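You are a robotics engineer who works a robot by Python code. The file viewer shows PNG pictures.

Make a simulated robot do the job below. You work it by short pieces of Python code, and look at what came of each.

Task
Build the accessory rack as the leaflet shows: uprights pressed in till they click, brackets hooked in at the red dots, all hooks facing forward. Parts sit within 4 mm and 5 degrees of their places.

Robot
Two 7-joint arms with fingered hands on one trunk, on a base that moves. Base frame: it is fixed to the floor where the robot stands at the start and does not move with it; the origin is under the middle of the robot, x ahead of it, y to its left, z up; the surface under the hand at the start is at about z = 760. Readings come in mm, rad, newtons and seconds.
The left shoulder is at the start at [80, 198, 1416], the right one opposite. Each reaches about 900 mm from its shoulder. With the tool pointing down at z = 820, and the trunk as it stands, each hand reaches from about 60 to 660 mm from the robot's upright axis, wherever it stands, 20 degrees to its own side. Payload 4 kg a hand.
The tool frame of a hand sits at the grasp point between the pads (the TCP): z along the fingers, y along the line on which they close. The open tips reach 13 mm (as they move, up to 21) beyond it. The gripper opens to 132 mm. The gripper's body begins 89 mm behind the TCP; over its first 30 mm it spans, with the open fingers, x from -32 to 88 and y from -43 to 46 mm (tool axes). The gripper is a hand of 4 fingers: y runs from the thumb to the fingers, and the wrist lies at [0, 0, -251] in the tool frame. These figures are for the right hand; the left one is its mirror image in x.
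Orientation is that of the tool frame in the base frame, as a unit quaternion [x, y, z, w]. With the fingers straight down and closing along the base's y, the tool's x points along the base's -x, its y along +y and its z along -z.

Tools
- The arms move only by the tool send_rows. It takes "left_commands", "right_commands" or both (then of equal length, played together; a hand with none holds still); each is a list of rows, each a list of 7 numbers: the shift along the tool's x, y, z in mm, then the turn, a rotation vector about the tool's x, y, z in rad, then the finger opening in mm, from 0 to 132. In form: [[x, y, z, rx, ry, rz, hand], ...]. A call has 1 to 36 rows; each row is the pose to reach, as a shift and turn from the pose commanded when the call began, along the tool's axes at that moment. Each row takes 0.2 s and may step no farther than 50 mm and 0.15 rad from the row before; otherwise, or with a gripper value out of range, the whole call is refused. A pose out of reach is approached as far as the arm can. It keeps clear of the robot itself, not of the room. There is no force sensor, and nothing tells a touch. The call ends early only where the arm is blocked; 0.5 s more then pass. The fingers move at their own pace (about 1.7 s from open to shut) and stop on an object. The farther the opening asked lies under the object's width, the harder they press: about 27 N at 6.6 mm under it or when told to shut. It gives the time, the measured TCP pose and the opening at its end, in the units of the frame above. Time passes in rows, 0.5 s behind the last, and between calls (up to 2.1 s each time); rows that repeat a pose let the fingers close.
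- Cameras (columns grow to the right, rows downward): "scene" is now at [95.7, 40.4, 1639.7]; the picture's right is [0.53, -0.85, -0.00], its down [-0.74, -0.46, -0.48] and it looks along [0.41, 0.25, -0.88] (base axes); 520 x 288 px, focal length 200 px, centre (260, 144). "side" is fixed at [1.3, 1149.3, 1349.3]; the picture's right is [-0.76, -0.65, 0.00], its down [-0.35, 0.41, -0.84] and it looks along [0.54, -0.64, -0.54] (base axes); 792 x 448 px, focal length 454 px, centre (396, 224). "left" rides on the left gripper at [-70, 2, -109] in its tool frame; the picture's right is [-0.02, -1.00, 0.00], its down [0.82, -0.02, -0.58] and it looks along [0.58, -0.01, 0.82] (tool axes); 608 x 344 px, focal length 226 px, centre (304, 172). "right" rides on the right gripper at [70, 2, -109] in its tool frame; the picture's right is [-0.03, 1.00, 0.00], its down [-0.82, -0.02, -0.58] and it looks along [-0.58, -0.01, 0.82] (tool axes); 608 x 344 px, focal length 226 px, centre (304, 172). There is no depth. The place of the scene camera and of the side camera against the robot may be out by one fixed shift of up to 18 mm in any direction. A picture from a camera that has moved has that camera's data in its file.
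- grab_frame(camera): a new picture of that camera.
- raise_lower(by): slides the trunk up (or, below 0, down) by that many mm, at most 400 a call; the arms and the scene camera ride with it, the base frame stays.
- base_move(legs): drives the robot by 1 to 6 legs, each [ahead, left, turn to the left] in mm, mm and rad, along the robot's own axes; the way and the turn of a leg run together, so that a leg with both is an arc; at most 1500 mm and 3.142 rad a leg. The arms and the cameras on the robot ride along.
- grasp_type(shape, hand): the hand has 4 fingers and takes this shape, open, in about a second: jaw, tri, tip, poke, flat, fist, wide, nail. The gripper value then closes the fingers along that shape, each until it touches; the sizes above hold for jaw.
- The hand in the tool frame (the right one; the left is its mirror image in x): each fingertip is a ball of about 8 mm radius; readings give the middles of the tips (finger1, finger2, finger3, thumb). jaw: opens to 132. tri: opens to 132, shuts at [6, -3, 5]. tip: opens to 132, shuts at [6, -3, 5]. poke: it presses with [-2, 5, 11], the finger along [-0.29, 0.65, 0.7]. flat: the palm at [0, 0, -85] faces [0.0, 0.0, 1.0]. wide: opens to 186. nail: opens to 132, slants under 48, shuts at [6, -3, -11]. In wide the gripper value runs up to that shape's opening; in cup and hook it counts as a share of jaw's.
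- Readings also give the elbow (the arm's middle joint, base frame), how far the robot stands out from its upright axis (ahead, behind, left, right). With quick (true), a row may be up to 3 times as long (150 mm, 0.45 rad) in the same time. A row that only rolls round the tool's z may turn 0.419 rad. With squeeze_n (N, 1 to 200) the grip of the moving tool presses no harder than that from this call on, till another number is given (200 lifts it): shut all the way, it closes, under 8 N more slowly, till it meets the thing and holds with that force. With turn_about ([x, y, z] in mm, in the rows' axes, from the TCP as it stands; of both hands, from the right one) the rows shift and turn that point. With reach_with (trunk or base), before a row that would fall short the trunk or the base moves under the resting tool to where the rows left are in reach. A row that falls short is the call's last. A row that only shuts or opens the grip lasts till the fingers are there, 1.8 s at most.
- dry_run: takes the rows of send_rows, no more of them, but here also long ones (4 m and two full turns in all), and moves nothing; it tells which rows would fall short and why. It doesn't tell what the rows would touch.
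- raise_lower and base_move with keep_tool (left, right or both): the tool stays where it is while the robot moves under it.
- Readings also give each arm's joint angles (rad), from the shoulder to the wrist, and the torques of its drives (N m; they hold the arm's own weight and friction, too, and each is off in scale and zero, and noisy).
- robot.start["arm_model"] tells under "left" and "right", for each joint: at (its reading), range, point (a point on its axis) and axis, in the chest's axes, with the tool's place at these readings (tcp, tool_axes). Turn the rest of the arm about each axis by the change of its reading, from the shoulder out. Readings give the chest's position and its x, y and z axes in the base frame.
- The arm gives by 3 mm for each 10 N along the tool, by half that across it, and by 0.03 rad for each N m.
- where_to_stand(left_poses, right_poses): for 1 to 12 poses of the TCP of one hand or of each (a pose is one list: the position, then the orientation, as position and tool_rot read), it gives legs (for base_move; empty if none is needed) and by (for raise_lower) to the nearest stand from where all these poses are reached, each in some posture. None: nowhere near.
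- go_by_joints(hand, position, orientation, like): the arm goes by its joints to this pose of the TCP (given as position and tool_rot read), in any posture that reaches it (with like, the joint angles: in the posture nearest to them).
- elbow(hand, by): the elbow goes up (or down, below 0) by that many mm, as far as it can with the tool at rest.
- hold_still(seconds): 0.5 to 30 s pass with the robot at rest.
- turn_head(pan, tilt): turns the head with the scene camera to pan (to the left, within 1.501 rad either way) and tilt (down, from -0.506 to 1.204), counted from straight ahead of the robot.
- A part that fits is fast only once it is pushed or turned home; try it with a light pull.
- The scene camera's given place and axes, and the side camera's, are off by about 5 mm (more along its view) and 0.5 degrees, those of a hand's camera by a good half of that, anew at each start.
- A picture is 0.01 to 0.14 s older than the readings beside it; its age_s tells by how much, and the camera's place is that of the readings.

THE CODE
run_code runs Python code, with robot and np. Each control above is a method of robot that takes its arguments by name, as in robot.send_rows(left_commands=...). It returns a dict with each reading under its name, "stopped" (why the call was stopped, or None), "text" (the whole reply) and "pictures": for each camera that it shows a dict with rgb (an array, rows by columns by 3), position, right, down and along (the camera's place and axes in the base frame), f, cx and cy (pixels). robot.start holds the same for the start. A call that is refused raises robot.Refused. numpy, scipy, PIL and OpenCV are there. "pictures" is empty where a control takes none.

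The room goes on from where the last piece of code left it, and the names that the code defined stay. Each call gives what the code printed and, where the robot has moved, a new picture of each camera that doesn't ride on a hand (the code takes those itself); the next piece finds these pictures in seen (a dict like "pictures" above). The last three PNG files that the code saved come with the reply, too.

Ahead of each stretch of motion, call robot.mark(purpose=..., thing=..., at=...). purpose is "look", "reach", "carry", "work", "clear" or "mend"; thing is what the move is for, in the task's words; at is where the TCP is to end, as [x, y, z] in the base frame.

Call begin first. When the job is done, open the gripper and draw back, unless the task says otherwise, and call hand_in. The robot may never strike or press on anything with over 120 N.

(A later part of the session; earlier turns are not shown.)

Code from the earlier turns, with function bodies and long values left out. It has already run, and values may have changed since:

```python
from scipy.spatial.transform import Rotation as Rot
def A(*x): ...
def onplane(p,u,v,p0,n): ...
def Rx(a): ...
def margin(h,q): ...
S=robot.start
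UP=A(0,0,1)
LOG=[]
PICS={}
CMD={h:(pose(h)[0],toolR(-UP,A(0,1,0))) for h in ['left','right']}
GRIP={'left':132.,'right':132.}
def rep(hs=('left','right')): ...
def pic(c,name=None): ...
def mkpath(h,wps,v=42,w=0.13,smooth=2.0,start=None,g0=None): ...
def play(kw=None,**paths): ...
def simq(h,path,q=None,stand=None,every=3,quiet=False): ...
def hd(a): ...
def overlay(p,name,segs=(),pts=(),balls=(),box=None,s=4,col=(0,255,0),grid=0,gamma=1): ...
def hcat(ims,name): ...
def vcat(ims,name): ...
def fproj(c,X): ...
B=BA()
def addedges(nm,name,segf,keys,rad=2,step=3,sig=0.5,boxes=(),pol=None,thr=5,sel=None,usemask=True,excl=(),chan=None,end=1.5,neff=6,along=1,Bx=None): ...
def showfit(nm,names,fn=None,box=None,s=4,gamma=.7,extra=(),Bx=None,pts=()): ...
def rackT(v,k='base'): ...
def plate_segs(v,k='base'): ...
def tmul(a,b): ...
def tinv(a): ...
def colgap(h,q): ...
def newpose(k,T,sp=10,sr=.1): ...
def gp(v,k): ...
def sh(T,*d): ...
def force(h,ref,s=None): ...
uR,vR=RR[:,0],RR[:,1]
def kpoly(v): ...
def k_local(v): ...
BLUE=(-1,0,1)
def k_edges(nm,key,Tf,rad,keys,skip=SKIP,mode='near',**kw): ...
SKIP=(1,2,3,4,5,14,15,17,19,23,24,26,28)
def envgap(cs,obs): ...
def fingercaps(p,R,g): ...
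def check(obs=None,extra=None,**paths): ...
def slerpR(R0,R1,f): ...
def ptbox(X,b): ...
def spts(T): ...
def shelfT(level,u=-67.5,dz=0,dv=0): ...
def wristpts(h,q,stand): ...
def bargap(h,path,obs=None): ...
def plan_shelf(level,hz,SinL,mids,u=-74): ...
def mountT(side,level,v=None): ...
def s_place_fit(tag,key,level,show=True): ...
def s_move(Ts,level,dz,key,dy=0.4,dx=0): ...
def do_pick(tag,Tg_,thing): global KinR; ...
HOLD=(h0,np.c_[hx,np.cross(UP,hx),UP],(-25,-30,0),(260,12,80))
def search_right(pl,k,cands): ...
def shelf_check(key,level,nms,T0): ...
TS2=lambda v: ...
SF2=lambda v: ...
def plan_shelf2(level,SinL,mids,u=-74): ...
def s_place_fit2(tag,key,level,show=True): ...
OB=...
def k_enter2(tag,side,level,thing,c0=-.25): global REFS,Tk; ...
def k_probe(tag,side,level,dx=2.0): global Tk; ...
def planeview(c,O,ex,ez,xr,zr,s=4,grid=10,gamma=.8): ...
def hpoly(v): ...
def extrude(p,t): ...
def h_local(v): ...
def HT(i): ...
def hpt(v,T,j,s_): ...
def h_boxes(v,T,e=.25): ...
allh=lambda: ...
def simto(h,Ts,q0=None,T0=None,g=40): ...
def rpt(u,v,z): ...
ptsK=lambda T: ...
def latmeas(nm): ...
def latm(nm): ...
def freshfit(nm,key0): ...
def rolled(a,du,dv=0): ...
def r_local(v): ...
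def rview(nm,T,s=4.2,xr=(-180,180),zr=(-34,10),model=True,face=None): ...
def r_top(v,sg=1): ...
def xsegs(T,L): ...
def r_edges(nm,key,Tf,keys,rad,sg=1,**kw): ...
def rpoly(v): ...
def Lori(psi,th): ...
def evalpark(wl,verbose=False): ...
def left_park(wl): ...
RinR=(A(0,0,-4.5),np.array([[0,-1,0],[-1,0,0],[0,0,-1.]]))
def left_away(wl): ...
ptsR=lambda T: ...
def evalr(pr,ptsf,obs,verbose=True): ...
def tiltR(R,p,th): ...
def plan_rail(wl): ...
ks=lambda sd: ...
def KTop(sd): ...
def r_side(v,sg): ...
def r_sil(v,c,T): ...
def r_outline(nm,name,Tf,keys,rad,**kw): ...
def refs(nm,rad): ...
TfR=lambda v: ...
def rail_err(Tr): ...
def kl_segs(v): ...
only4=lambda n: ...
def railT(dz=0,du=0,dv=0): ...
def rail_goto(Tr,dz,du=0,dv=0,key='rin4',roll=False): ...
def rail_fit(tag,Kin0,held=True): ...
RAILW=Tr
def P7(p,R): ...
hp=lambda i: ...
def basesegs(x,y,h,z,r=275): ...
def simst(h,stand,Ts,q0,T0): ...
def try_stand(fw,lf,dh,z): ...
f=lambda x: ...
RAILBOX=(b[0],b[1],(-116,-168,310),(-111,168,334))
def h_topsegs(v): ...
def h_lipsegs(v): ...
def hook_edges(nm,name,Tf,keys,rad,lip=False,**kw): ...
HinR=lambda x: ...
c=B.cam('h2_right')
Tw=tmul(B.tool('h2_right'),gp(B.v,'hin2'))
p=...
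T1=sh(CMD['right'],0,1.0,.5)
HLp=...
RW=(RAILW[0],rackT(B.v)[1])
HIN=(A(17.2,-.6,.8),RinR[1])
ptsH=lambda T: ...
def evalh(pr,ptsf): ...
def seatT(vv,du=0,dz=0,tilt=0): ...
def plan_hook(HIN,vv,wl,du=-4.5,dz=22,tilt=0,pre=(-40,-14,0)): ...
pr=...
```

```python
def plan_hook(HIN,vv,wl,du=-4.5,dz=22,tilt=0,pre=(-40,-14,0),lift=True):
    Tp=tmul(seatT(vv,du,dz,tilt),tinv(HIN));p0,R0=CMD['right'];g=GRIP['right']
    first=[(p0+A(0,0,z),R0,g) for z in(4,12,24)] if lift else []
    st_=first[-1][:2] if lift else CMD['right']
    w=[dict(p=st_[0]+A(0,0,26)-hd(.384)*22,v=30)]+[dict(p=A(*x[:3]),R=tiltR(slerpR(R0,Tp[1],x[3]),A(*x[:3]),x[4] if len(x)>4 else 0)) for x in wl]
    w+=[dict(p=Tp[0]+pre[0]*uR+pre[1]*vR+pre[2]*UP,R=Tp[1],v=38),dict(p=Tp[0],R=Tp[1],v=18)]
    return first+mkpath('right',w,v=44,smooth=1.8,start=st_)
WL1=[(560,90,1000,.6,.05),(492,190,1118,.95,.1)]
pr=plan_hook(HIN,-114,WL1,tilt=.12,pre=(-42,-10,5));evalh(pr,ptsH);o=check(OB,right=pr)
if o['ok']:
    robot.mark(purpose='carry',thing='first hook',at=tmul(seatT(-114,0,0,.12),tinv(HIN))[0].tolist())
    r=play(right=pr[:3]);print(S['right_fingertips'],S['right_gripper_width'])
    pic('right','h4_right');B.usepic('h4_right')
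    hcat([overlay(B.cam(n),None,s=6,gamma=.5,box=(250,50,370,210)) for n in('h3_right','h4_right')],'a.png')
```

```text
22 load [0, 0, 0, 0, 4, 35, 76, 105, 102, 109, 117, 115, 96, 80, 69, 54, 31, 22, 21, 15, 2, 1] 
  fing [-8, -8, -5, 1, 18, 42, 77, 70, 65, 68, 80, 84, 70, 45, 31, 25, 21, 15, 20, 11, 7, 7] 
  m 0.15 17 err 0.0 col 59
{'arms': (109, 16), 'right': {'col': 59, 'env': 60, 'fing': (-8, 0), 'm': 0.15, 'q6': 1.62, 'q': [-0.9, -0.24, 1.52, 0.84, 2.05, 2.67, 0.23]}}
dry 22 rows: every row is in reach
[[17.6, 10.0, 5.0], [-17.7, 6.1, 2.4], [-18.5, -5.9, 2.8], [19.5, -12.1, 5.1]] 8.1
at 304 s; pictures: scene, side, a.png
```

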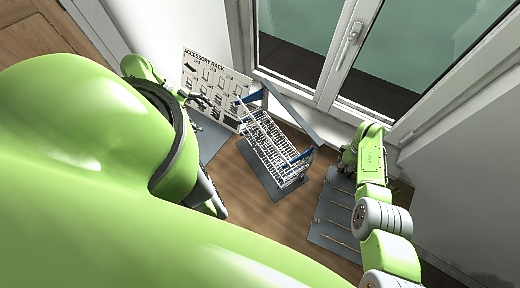

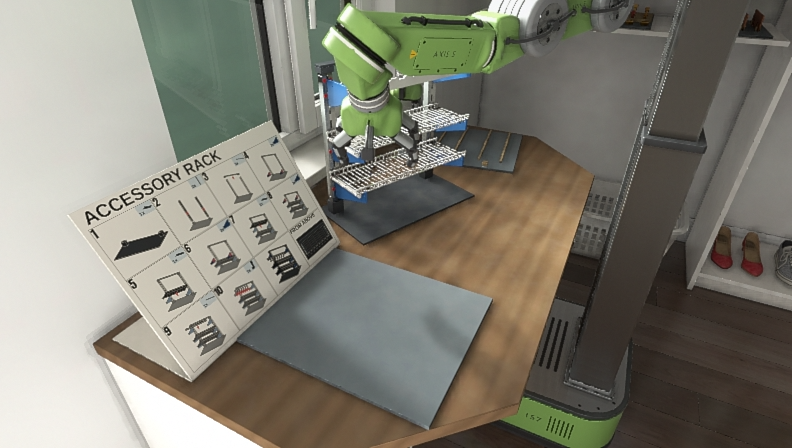

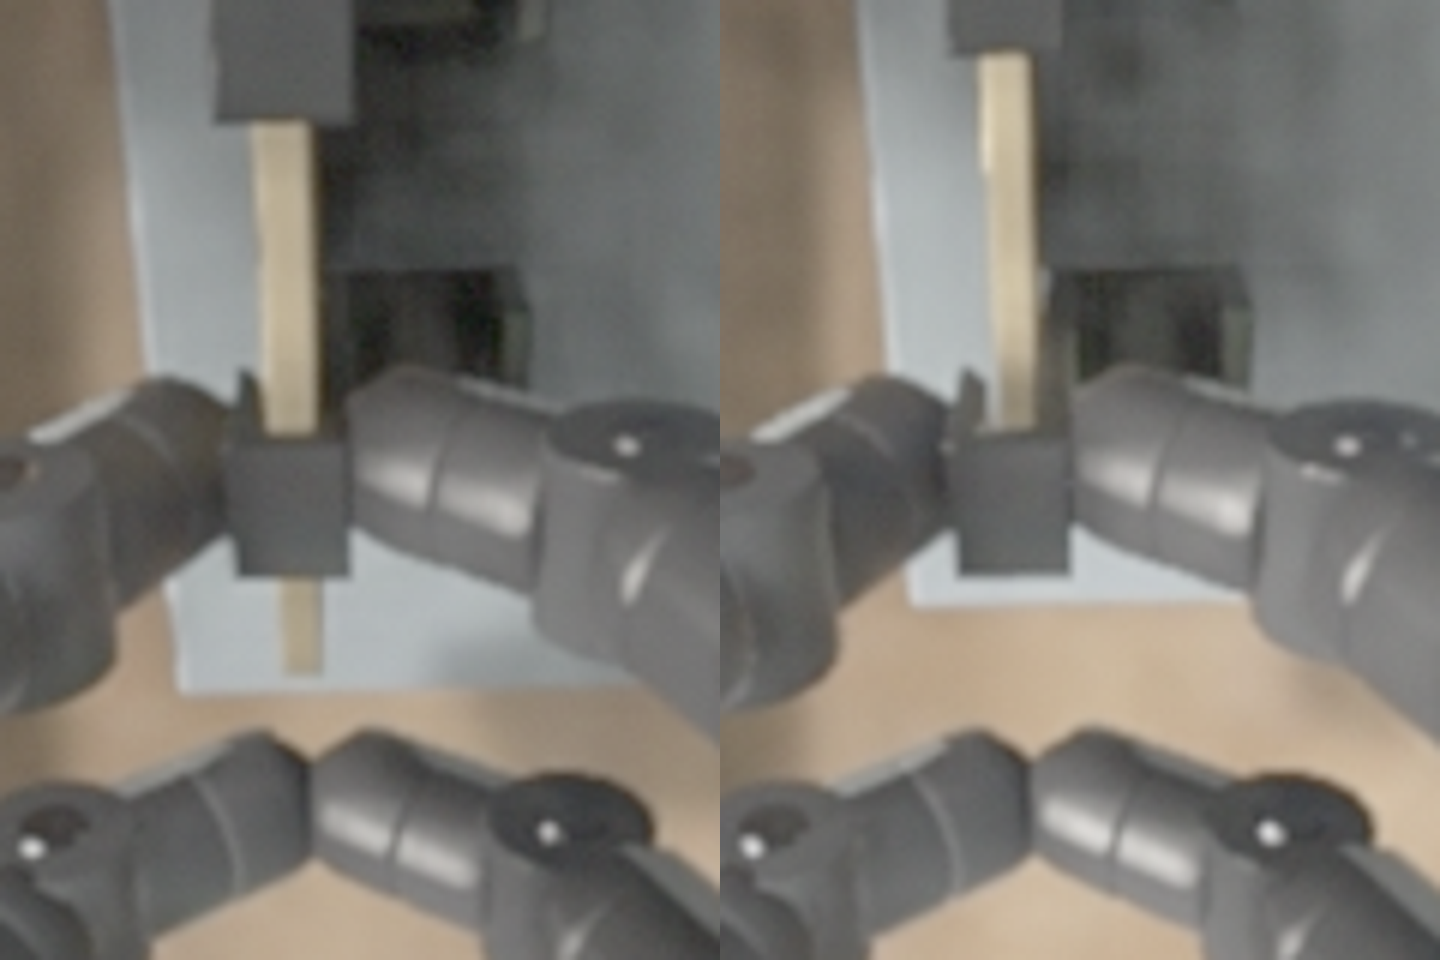

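```python
r=play(right=pr[3:]);rep();REFS=LOG[-1]
for c in('right','left'): pic(c,'h5_'+c);B.usepic('h5_'+c)
Th_=tmul(B.tool('h5_right'),HIN);sg=[tuple(x) for x in xsegs(Th_,h_local(B.v))];rs=[(*x,(255,0,0)) for x in xsegs(RW,r_local(B.v))]
hcat([overlay(B.cam('h5_right'),None,s=4.5,gamma=.7,box=(230,0,400,300),segs=sg+rs,grid=20),overlay(B.cam('h5_right'),None,s=4.5,gamma=.7,box=(230,0,400,300))],'a.png')
vcat([overlay(B.cam('h5_left'),None,s=7,gamma=.8,box=(190,220,400,300),segs=sg+rs,grid=20),overlay(B.cam('h5_left'),None,s=7,gamma=.8,box=(190,220,400,300))],'b.png')
```

```text
left at [ 491.3  606.5 1030.5] off [0.6 1.4 0.2] rot off [-0.002  0.    -0.002] w 98.7 q [ 1.09 -0.02  1.26  0.45  1.84 -2.88 -2.38]
right at [ 568.5  285.3 1123.5] off [ 1.3  2.3 -1.1] rot off [-0.002 -0.001  0.   ] w 8.1 q [-0.9  -0.2   1.46  0.89  1.99  2.74  0.17]
t 308.8 stand [ 263.6     51.3      0.245 1421.9  ]
at 309 s; pictures: scene, side, a.png, b.png
```

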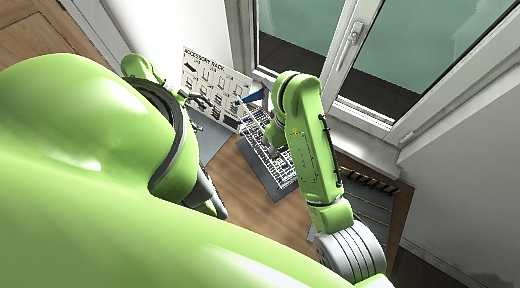

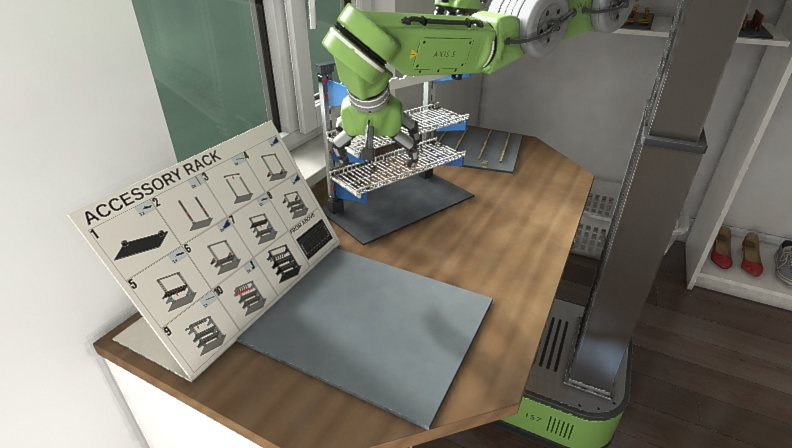

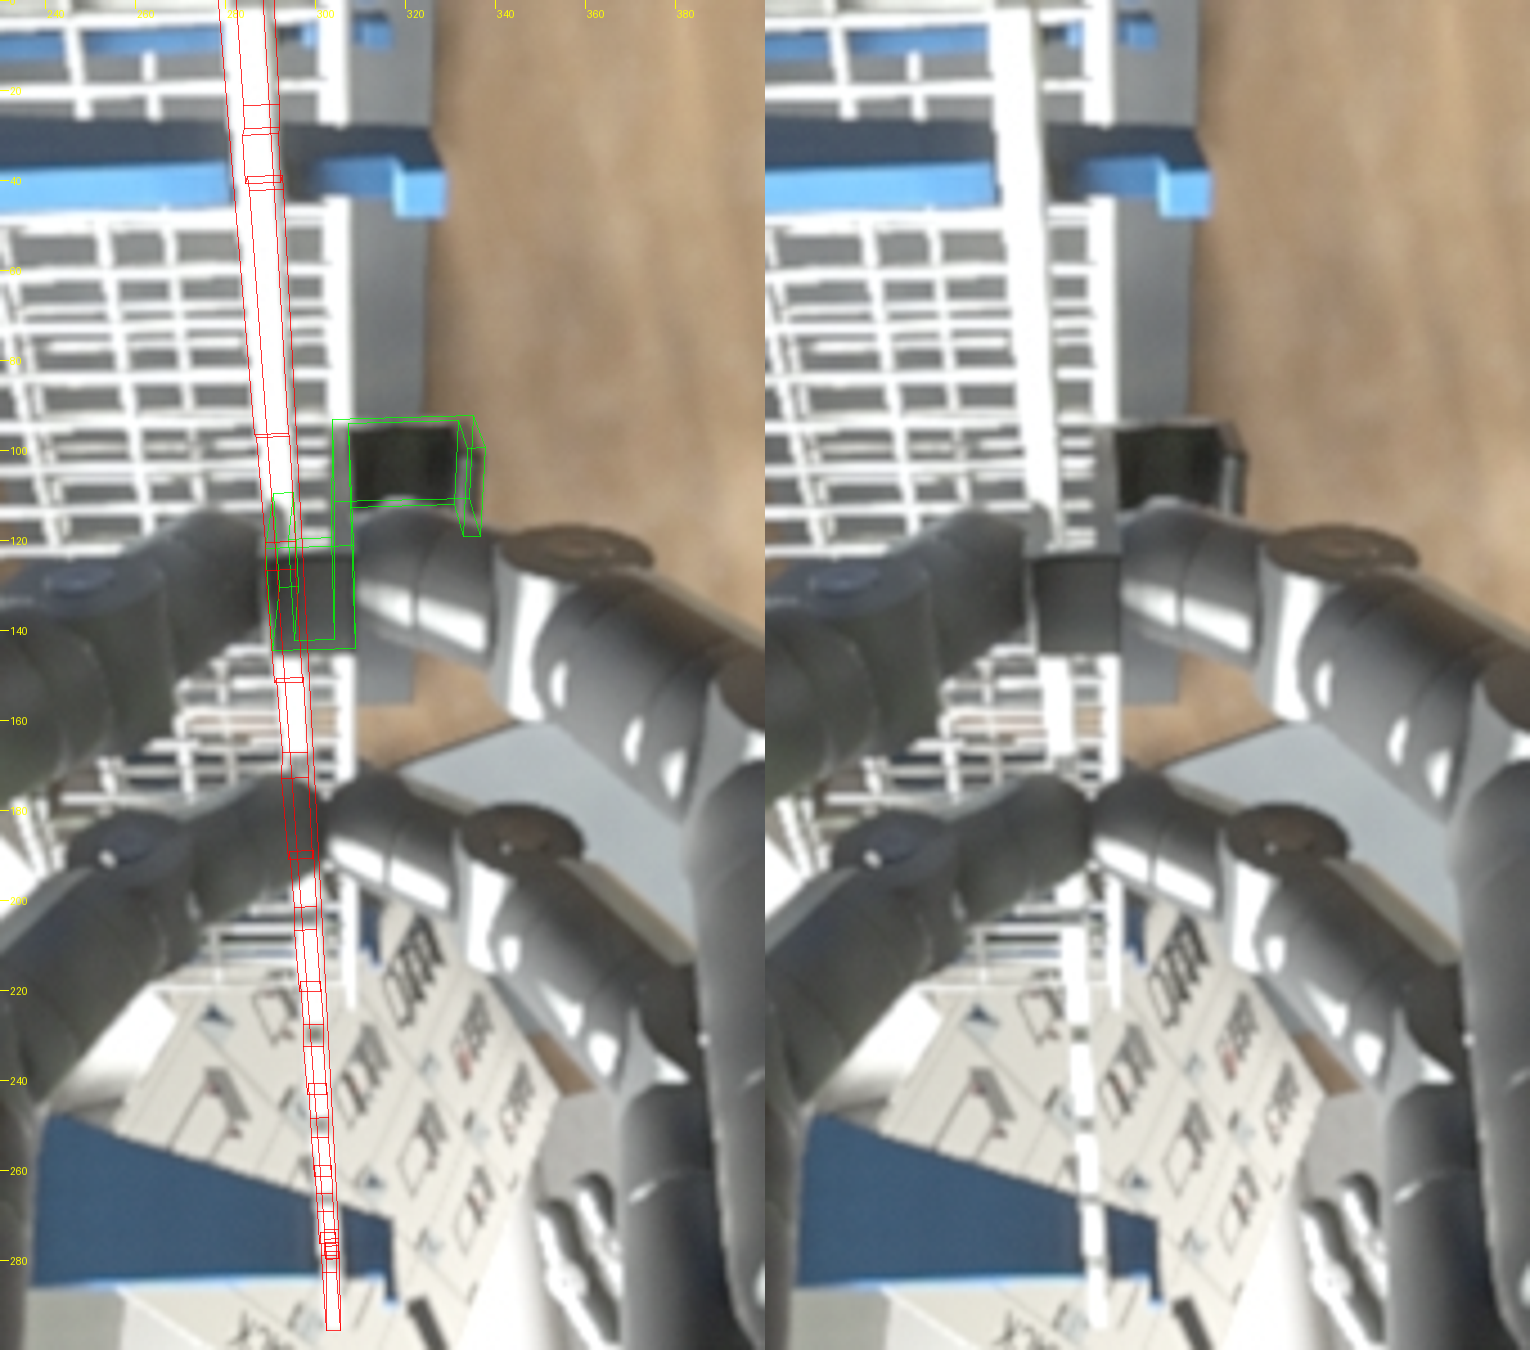

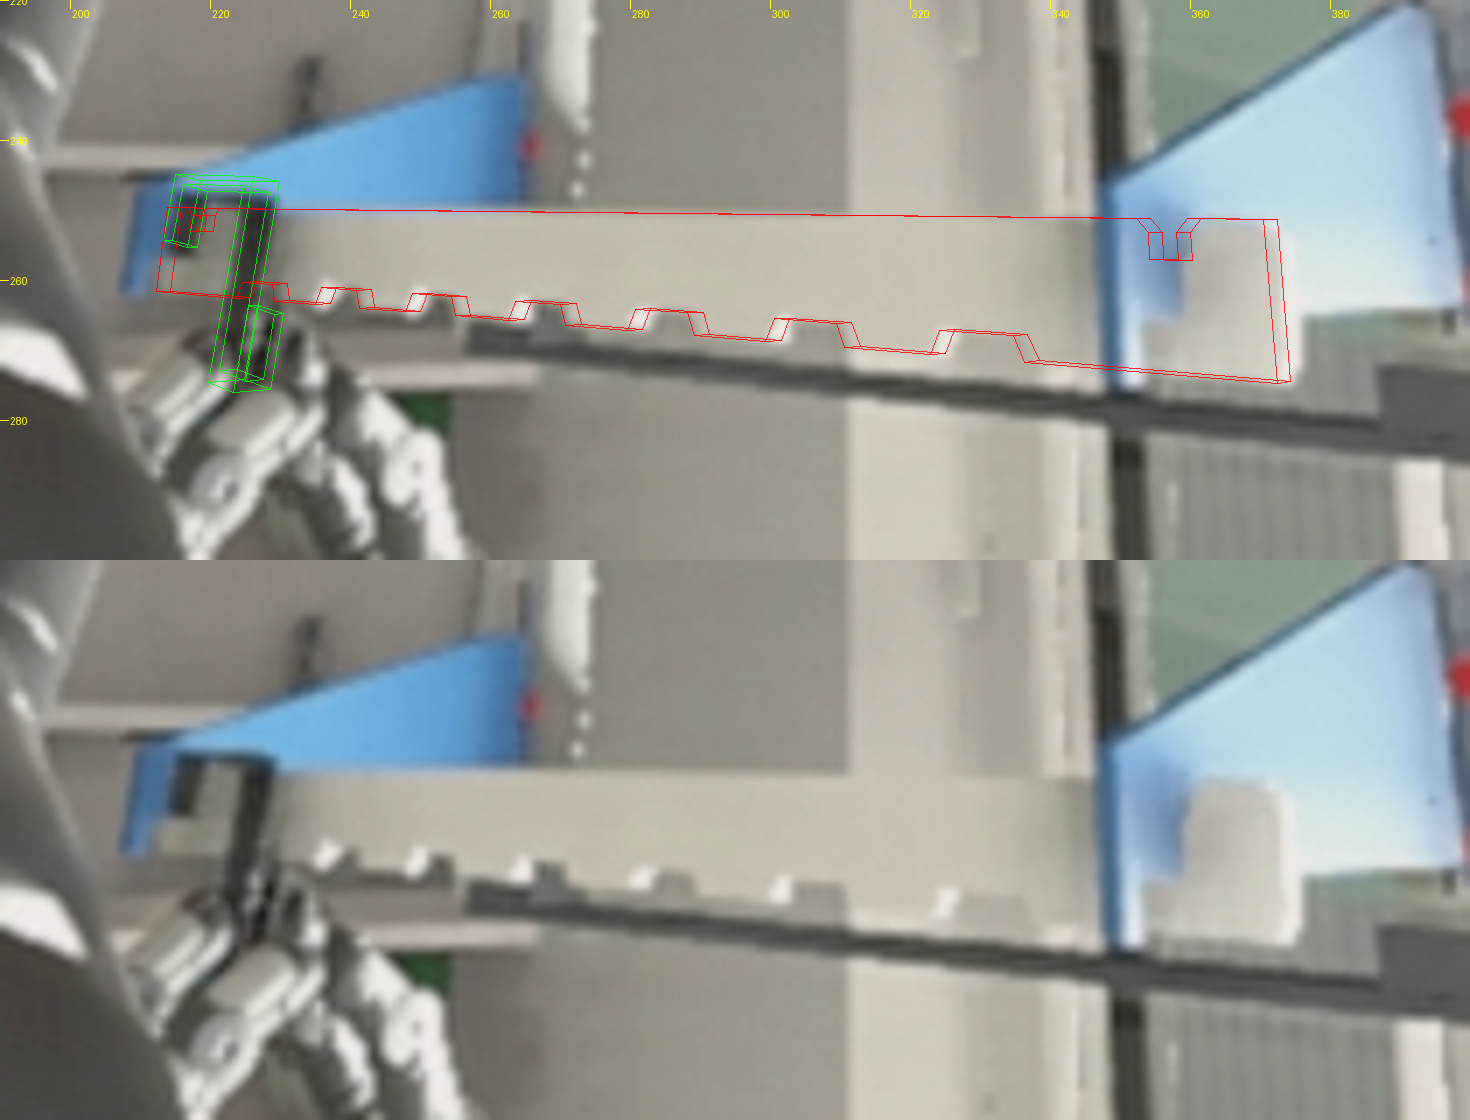

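```python
a=overlay(B.cam('h5_right'),None,s=12,gamma=1.0,box=(275,80,345,160),grid=10);b=overlay(B.cam('h5_left'),None,s=20,gamma=.7,box=(205,236,245,284),grid=5)
hcat([a,b],'a.png')
overlay(B.cam('h5_right'),'b.png',s=9,gamma=2.5,box=(265,0,335,125),grid=10)
```

```text
at 309 s; pictures: a.png, b.png
```

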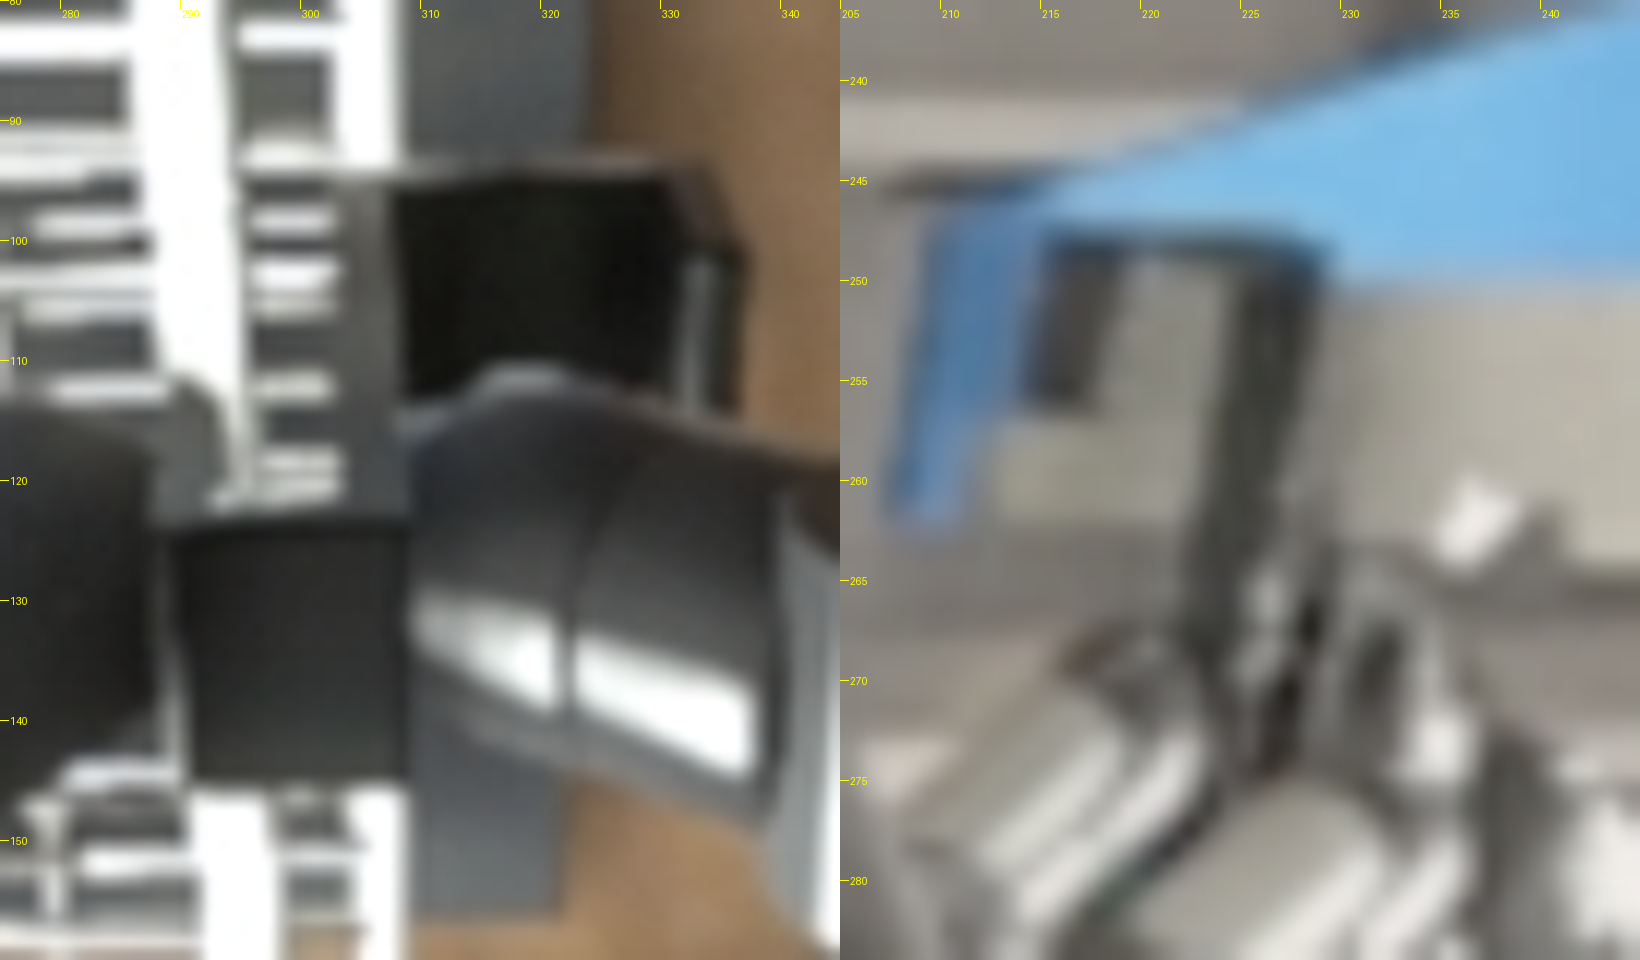

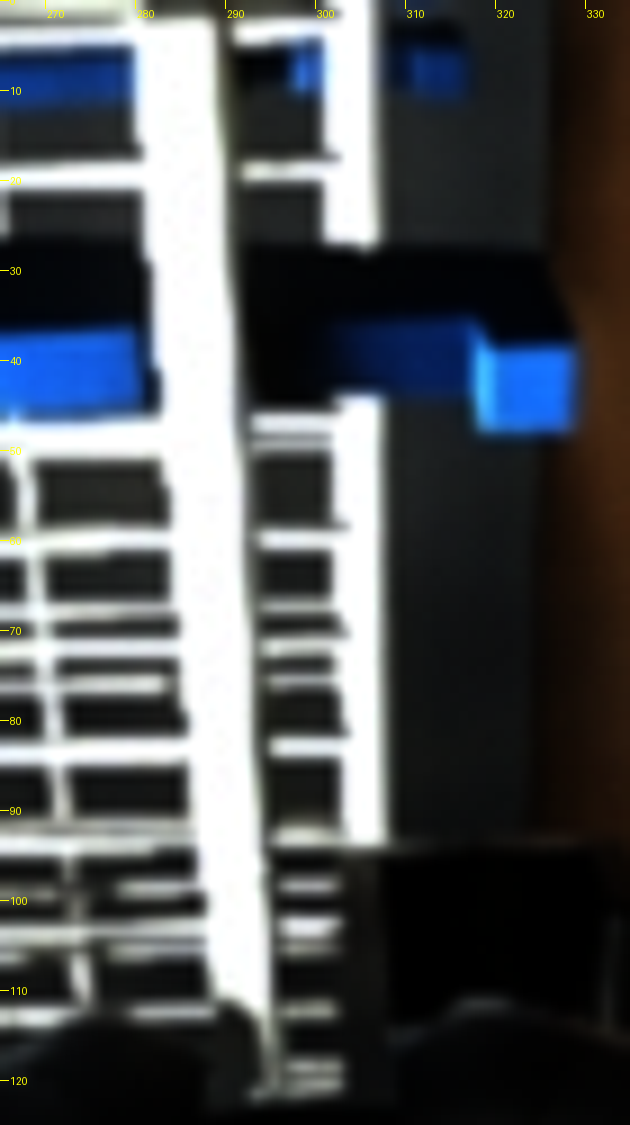

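```python
newpose('RAILM',RW,.4,.002);B.sg['RAILM'][3:5]=.004
def lineterm(name,nm,keys,segf,uv,sig=.3):
    uv=np.array(uv,float)
    def fn(v):
        P=fproj(B.cam(nm,v),np.array(segf(v)).reshape(-1,3)).reshape(-1,2,2);d=P[:,1]-P[:,0];n=np.c_[-d[:,1],d[:,0]];n/=np.linalg.norm(n,axis=1)[:,None]
        return ((uv-P[:,0])*n).sum(1)/sig
    B.term(name+'@'+nm,B.ckeys(nm)+list(keys),fn)
def kl_segs2(v):
    L=k_local(v);n=len(kpoly(v));return xsegs(KTop(1)(v),L[[9,10,0,n+9,n+10]])
def rail_refs(tag,rad,exl=(),exr=()):
    nr,nl=tag+'_right',tag+'_left';RM=lambda v:gp(v,'RAILM')
    if nr in PICS:
        r_edges(nr,'railtop',RM,['RAILM'],rad,excl=list(exr),thr=8)
        k_edges(nr,'dKL',KTop(1),rad,['dKL'],skip=SKIP,mode='sil',excl=[(292,225,312,310)])
        k_edges(nr,'dKR',KTop(-1),rad,['dKR'],skip=SKIP,mode='sil',chan=BLUE,excl=[(275,0,312,60)])
        addedges(nr,'plate',lambda v:plate_segs(v)[:1],['base','bdim'],rad=2,step=4,excl=list(exr))
    if nl in PICS:
        addedges(nl,'dKL',kl_segs2,['dKL'],rad=rad,step=1.5,usemask=False,excl=[(354,245,375,280)],sig=.35)
        k_edges(nl,'dKR',KTop(-1),rad+.3,['dKR'],skip=SKIP,mode='sil',chan=(-.6,.2,1),excl=[(213,244,280,270)])
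        r_outline(nl,'rail',RM,['RAILM'],min(rad,1.5),excl=[(345,240,362,280),(200,235,234,290)]+list(exl),thr=3,usemask=False)
        addedges(nl,'plate',lambda v:plate_segs(v),['base','bdim'],rad=2,step=4)
B.sg['hdim'][:]=[.3,.2,.1,3,1,1.5,2];B.mu['hdim'][:]=B.v['hdim']
newpose('hin5',HIN,2,.02);B.sg['hin5'][2]=2
TH5=lambda v:tmul(B.tool('h5_right',v),gp(v,'hin5'))
V=lambda v,j,s_:hpt(v,TH5(v),j,s_)
B.points('hk5pts@h5_right','h5_right',['hin5','hdim'],lambda v:np.array([V(v,0,-1),V(v,1,-1),V(v,0,1),V(v,1,1),V(v,2,-1),V(v,3,-1),V(v,6,-1),V(v,5,-1),V(v,11,-1)]),[(288.3,124),(308.8,123),(289.6,146.2),(309,145.5),(307.5,95.0),(330.5,94.7),(333.5,93.3),(337.3,100.3),(289.3,111.2)],sig=.5)
lineterm('hk5leg','h5_right',['hin5','hdim'],lambda v:[(V(v,7,-1),V(v,8,-1))]*2,[(302.8,98),(302.9,119)])
lineterm('hk5','h5_left',['hin5','hdim','d_h5_right'],lambda v:[(V(v,6,-1),V(v,7,-1)),(V(v,4,1),V(v,5,1)),(V(v,5,-1),V(v,6,-1)),(V(v,3,1),V(v,4,1)),(V(v,1,-1),V(v,2,-1)),(V(v,1,-1),V(v,2,-1)),(V(v,7,1),V(v,8,1)),(V(v,7,1),V(v,8,1))],[(221,247.1),(217,256.4),(214.6,252),(218.6,252),(224.5,251),(222.4,264),(229.0,251),(227.2,258)],sig=.35)
for rad in(2,1.5,1.2):
    rail_refs('h5',rad,exr=[(280,85,345,148)])
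    B.solve(free=['d_h5_left','d_h5_right','hin5','hdim','RAILM'],iters=6,verbose=rad<1.3,only=lambda n:n.split('@')[-1] in('h5_left','h5_right'))
B.pr('d_h5_left','d_h5_right','hin5','hdim','RAILM')
def hook_err(Th,vv):
    Rm=gp(B.v,'RAILM');E=tmul(tinv(sh(Rm,0,vv,-1.4)),Th);return E[0].round(2),Rot.from_matrix(E[1]).as_rotvec().round(3)
print(hook_err(TH5(B.v),-114),gp(B.v,'hin5')[0])
sg=[tuple(x) for x in xsegs(TH5(B.v),h_local(B.v))]
hcat([showfit('h5_right',['railtop','dKR','dKL'],None,s=4,gamma=.8,box=(250,0,360,300),extra=sg),showfit('h5_left',['rail','dKR'],None,s=18,gamma=.7,box=(205,230,265,290),extra=sg)],'a.png')
```

```text
{'hk5pts@h5_right': 0.68, 'hk5leg@h5_right': 0.65, 'hk5@h5_left': 1.7, 'railtop@h5_right': 0.7, 'dKL@h5_right': 0.58, 'dKR@h5_right': 0.8, 'plate@h5_right': 0.44, 'dKL@h5_left': 0.53, 'dKR@h5_left': 0.45, 'rail@h5_left': 0.49, 'plate@h5_left': 0.78}
d_h5_left [ 0.1088 -2.4447 -0.1477 -0.0009  0.002  -0.    ] +- [0.288  0.2215 0.238  0.0007 0.001  0.0009]
d_h5_right [ 0.5185 -0.3249 -1.1844  0.0064  0.0009  0.0015] +- [0.0915 0.0615 0.2145 0.0008 0.0009 0.0006]
hin5 [ 0.2493 -0.2514 -2.5438  0.006   0.0116 -0.0063] +- [0.4692 0.1157 0.9755 0.0052 0.0106 0.0104]
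hdim [12.6614 10.0094  2.5415 47.3714 18.2537 14.5011 17.1378] +- [0.2212 0.1477 0.0874 1.0366 0.2526 0.6191 0.834 ]
RAILM [ 0.0768 -0.3555 -0.2994 -0.0004 -0.0003  0.0013] +- [0.0979 0.1889 0.1453 0.0013 0.0039 0.0008]
(array([-4.29,  1.45, 22.78]), array([ 0.113, -0.004,  0.007])) [17.449 -0.851 -1.744]
at 309 s; pictures: a.png
```

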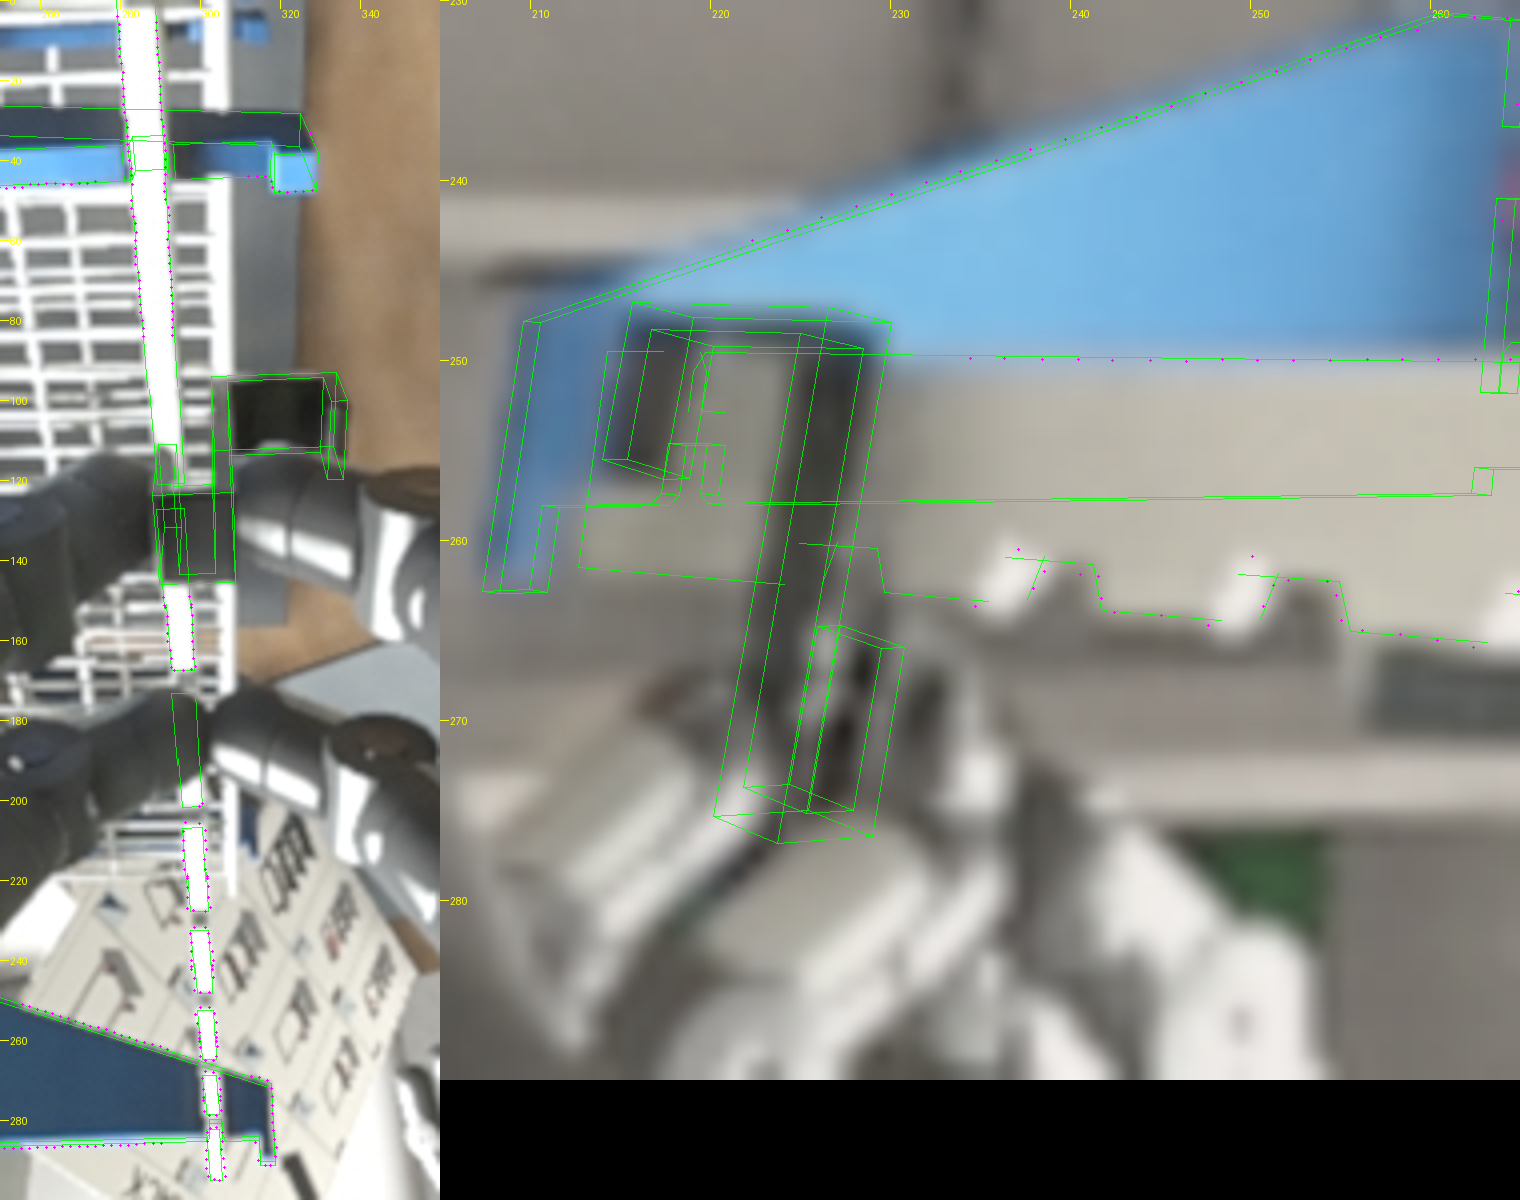

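```python
HIN=gp(B.v,'hin5')
def hook_look(tag,vvs,HINs,exr=(),exl=(),show=True):
    for c in('right','left'): pic(c,tag+'_'+c);B.usepic(tag+'_'+c)
    nr,nl=tag+'_right',tag+'_left';B.v['d_'+nl][:]=B.v['d_h5_left'];B.v['d_'+nr][3:]=B.v['d_h5_right'][3:]*.6
    B.sg['d_'+nr][:]=[1,1,1,.004,.004,.003]
    for rad in(2.5,1.5,1.2):
        rail_refs(tag,rad,exr=[(280,85,345,148)]+list(exr),exl=exl)
        B.solve(free=['d_'+nl,'d_'+nr],iters=6,verbose=False,only=lambda n:n.split('@')[-1] in(nl,nr))
    print({t[0].split('@')[0]:(len(t[2](B.v)),round(float(np.sqrt(np.mean(t[2](B.v)**2))),2)) for t in B.terms if t[0].endswith('@'+nr) and len(t[2](B.v))},B.v['d_'+nr].round(3))
    Ths=[tmul(B.tool(nr),H) for H in HINs]
    for T,vv in zip(Ths,vvs): print(vv,hook_err(T,vv))
    if show:
        sg=[tuple(x) for T in Ths for x in xsegs(T,h_local(B.v))];uv=fproj(B.cam(nl),np.mean([T[0] for T in Ths],0)[None])[0];x0=int(uv[0])
        bx=(x0-35,228,x0+35,290)
        hcat([showfit(nr,['railtop'],None,s=6,gamma=.9,box=(270,70,350,220),extra=sg),overlay(B.cam(nr),None,s=6,gamma=.8,box=(270,70,350,220))],'a.png')
        hcat([showfit(nl,['rail'],None,s=11,gamma=.7,box=bx,extra=sg),overlay(B.cam(nl),None,s=11,gamma=.7,box=bx)],'b.png')
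    return Ths
e,_=hook_err(TH5(B.v),-114);pC,RC=CMD['right'];g=GRIP['right']
d=(1.0-e[0])*uR+(0-e[1])*vR
r=play(right=[(pC+d*.7+A(0,0,-1),RC,g),(pC+d+A(0,0,-3),RC,g),(pC+d+A(0,0,-5.5),RC,g)]);print('F',force('right',REFS))
Ths=hook_look('h6',[-114],[HIN])
```

```text
F [-0.   2.8 -1.3]
{'railtop': (176, 0.81), 'dKL': (62, 0.51), 'dKR': (123, 0.73), 'plate': (16, 0.57)} [ 1.048  1.092 -1.396  0.009  0.001 -0.001]
-114 (array([ 0.64, -0.08, 17.13]), array([ 0.116, -0.003,  0.004]))
at 310 s; pictures: scene, side, a.png, b.png
```

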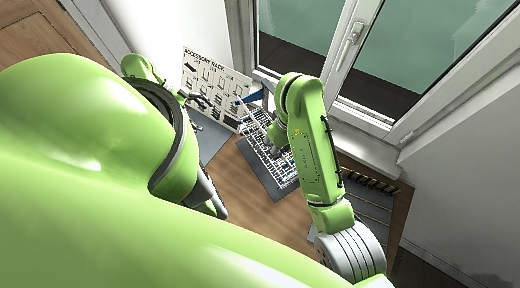

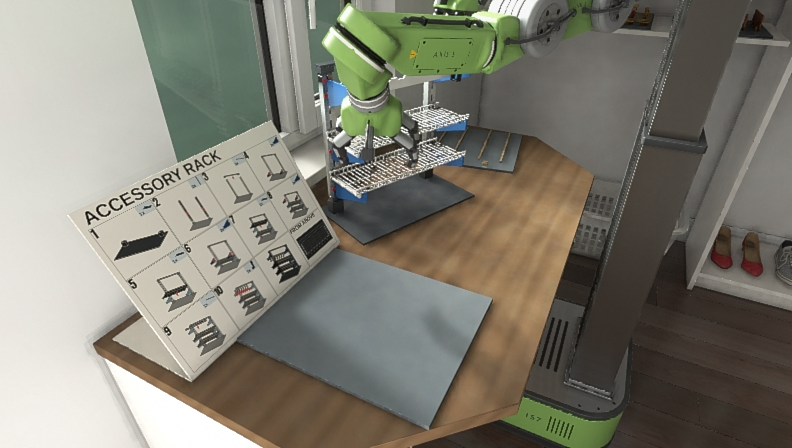

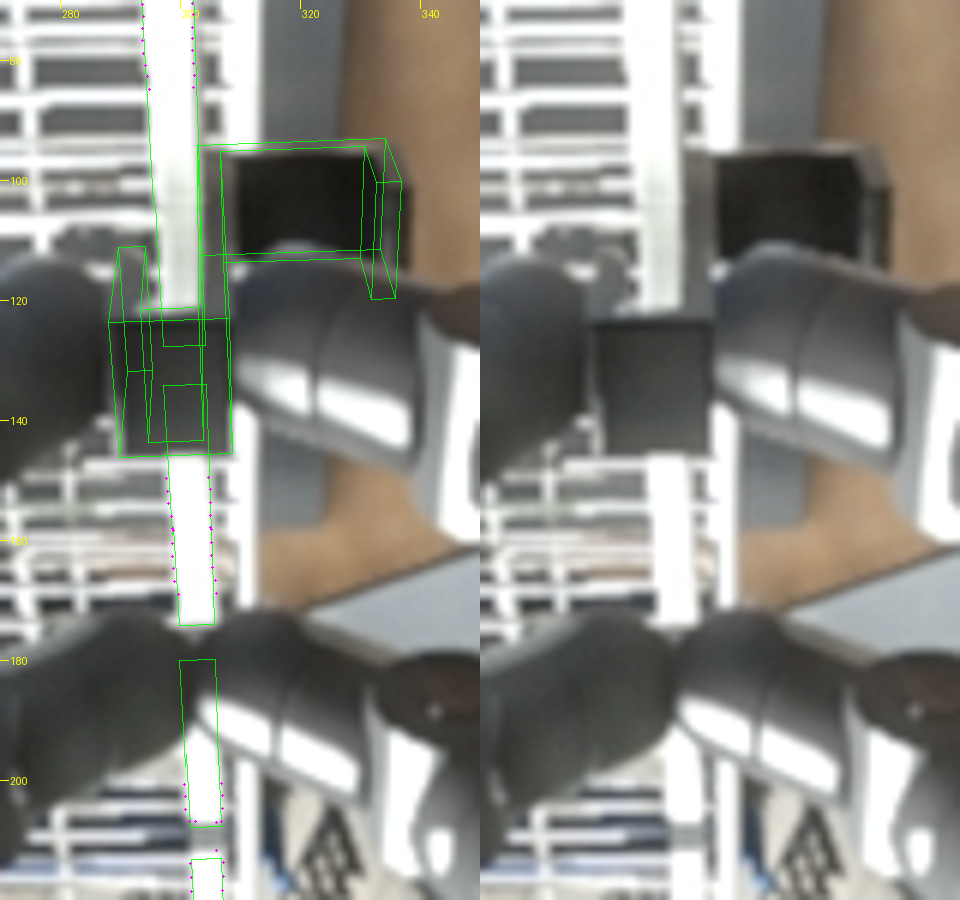

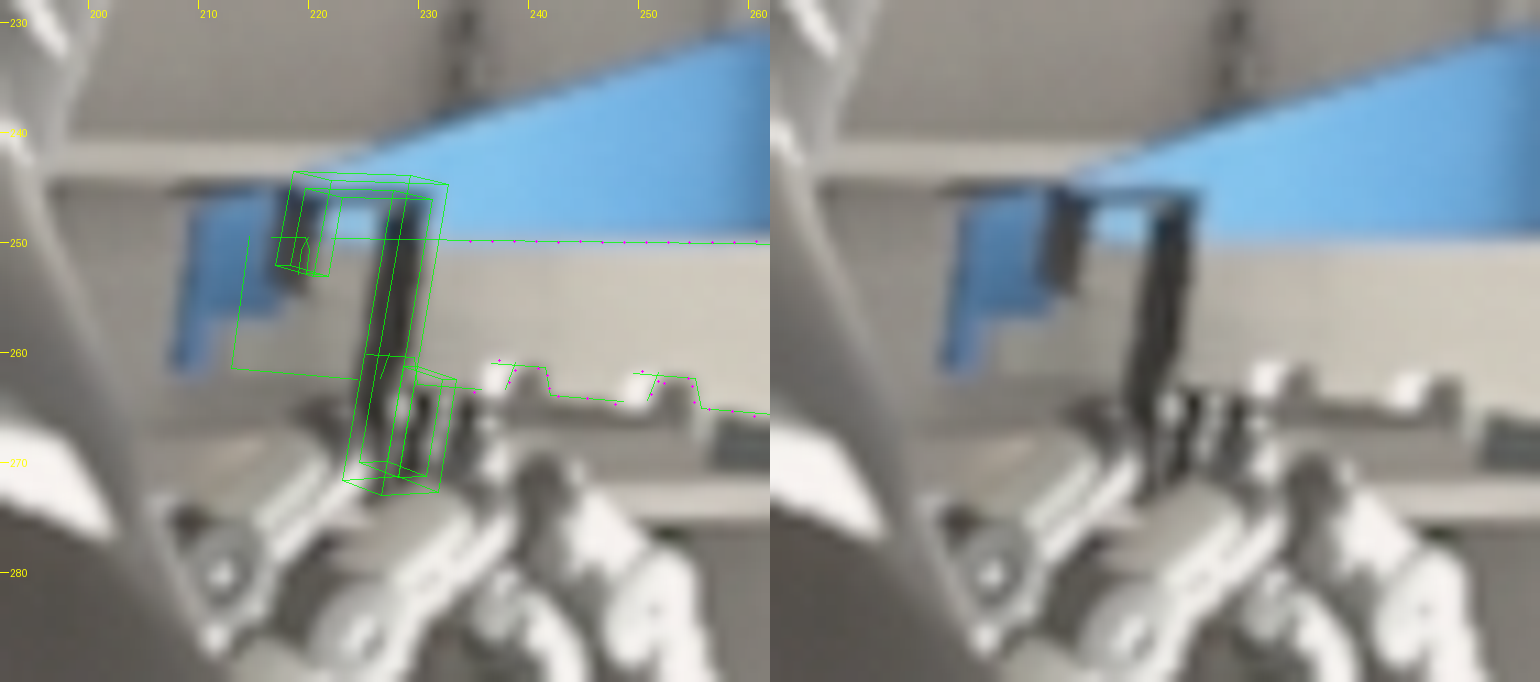

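```python
pC,RC=CMD['right'];g=GRIP['right'];d=A(0,0,-11.4)
r=play(right=[(pC+d*.35,RC,g),(pC+d*.72-.1*uR,RC,g),(pC+d-.3*uR,RC,g)]);print('F',force('right',REFS),S['right_fingertips'])
Ths=hook_look('h7',[-114],[HIN])
```

```text
F [-0.3  2.7 -1.5] [[17.6, 10.0, 5.0], [-17.7, 6.1, 2.4], [-18.5, -5.9, 2.8], [19.5, -12.1, 5.1]]
{'railtop': (188, 0.76), 'dKL': (63, 0.63), 'dKR': (134, 0.79), 'plate': (14, 0.46)} [ 0.756  0.556 -1.873  0.007  0.002 -0.001]
-114 (array([ 0.43, -0.55,  6.04]), array([ 0.114, -0.003,  0.004]))
at 311 s; pictures: scene, side, a.png, b.png
```

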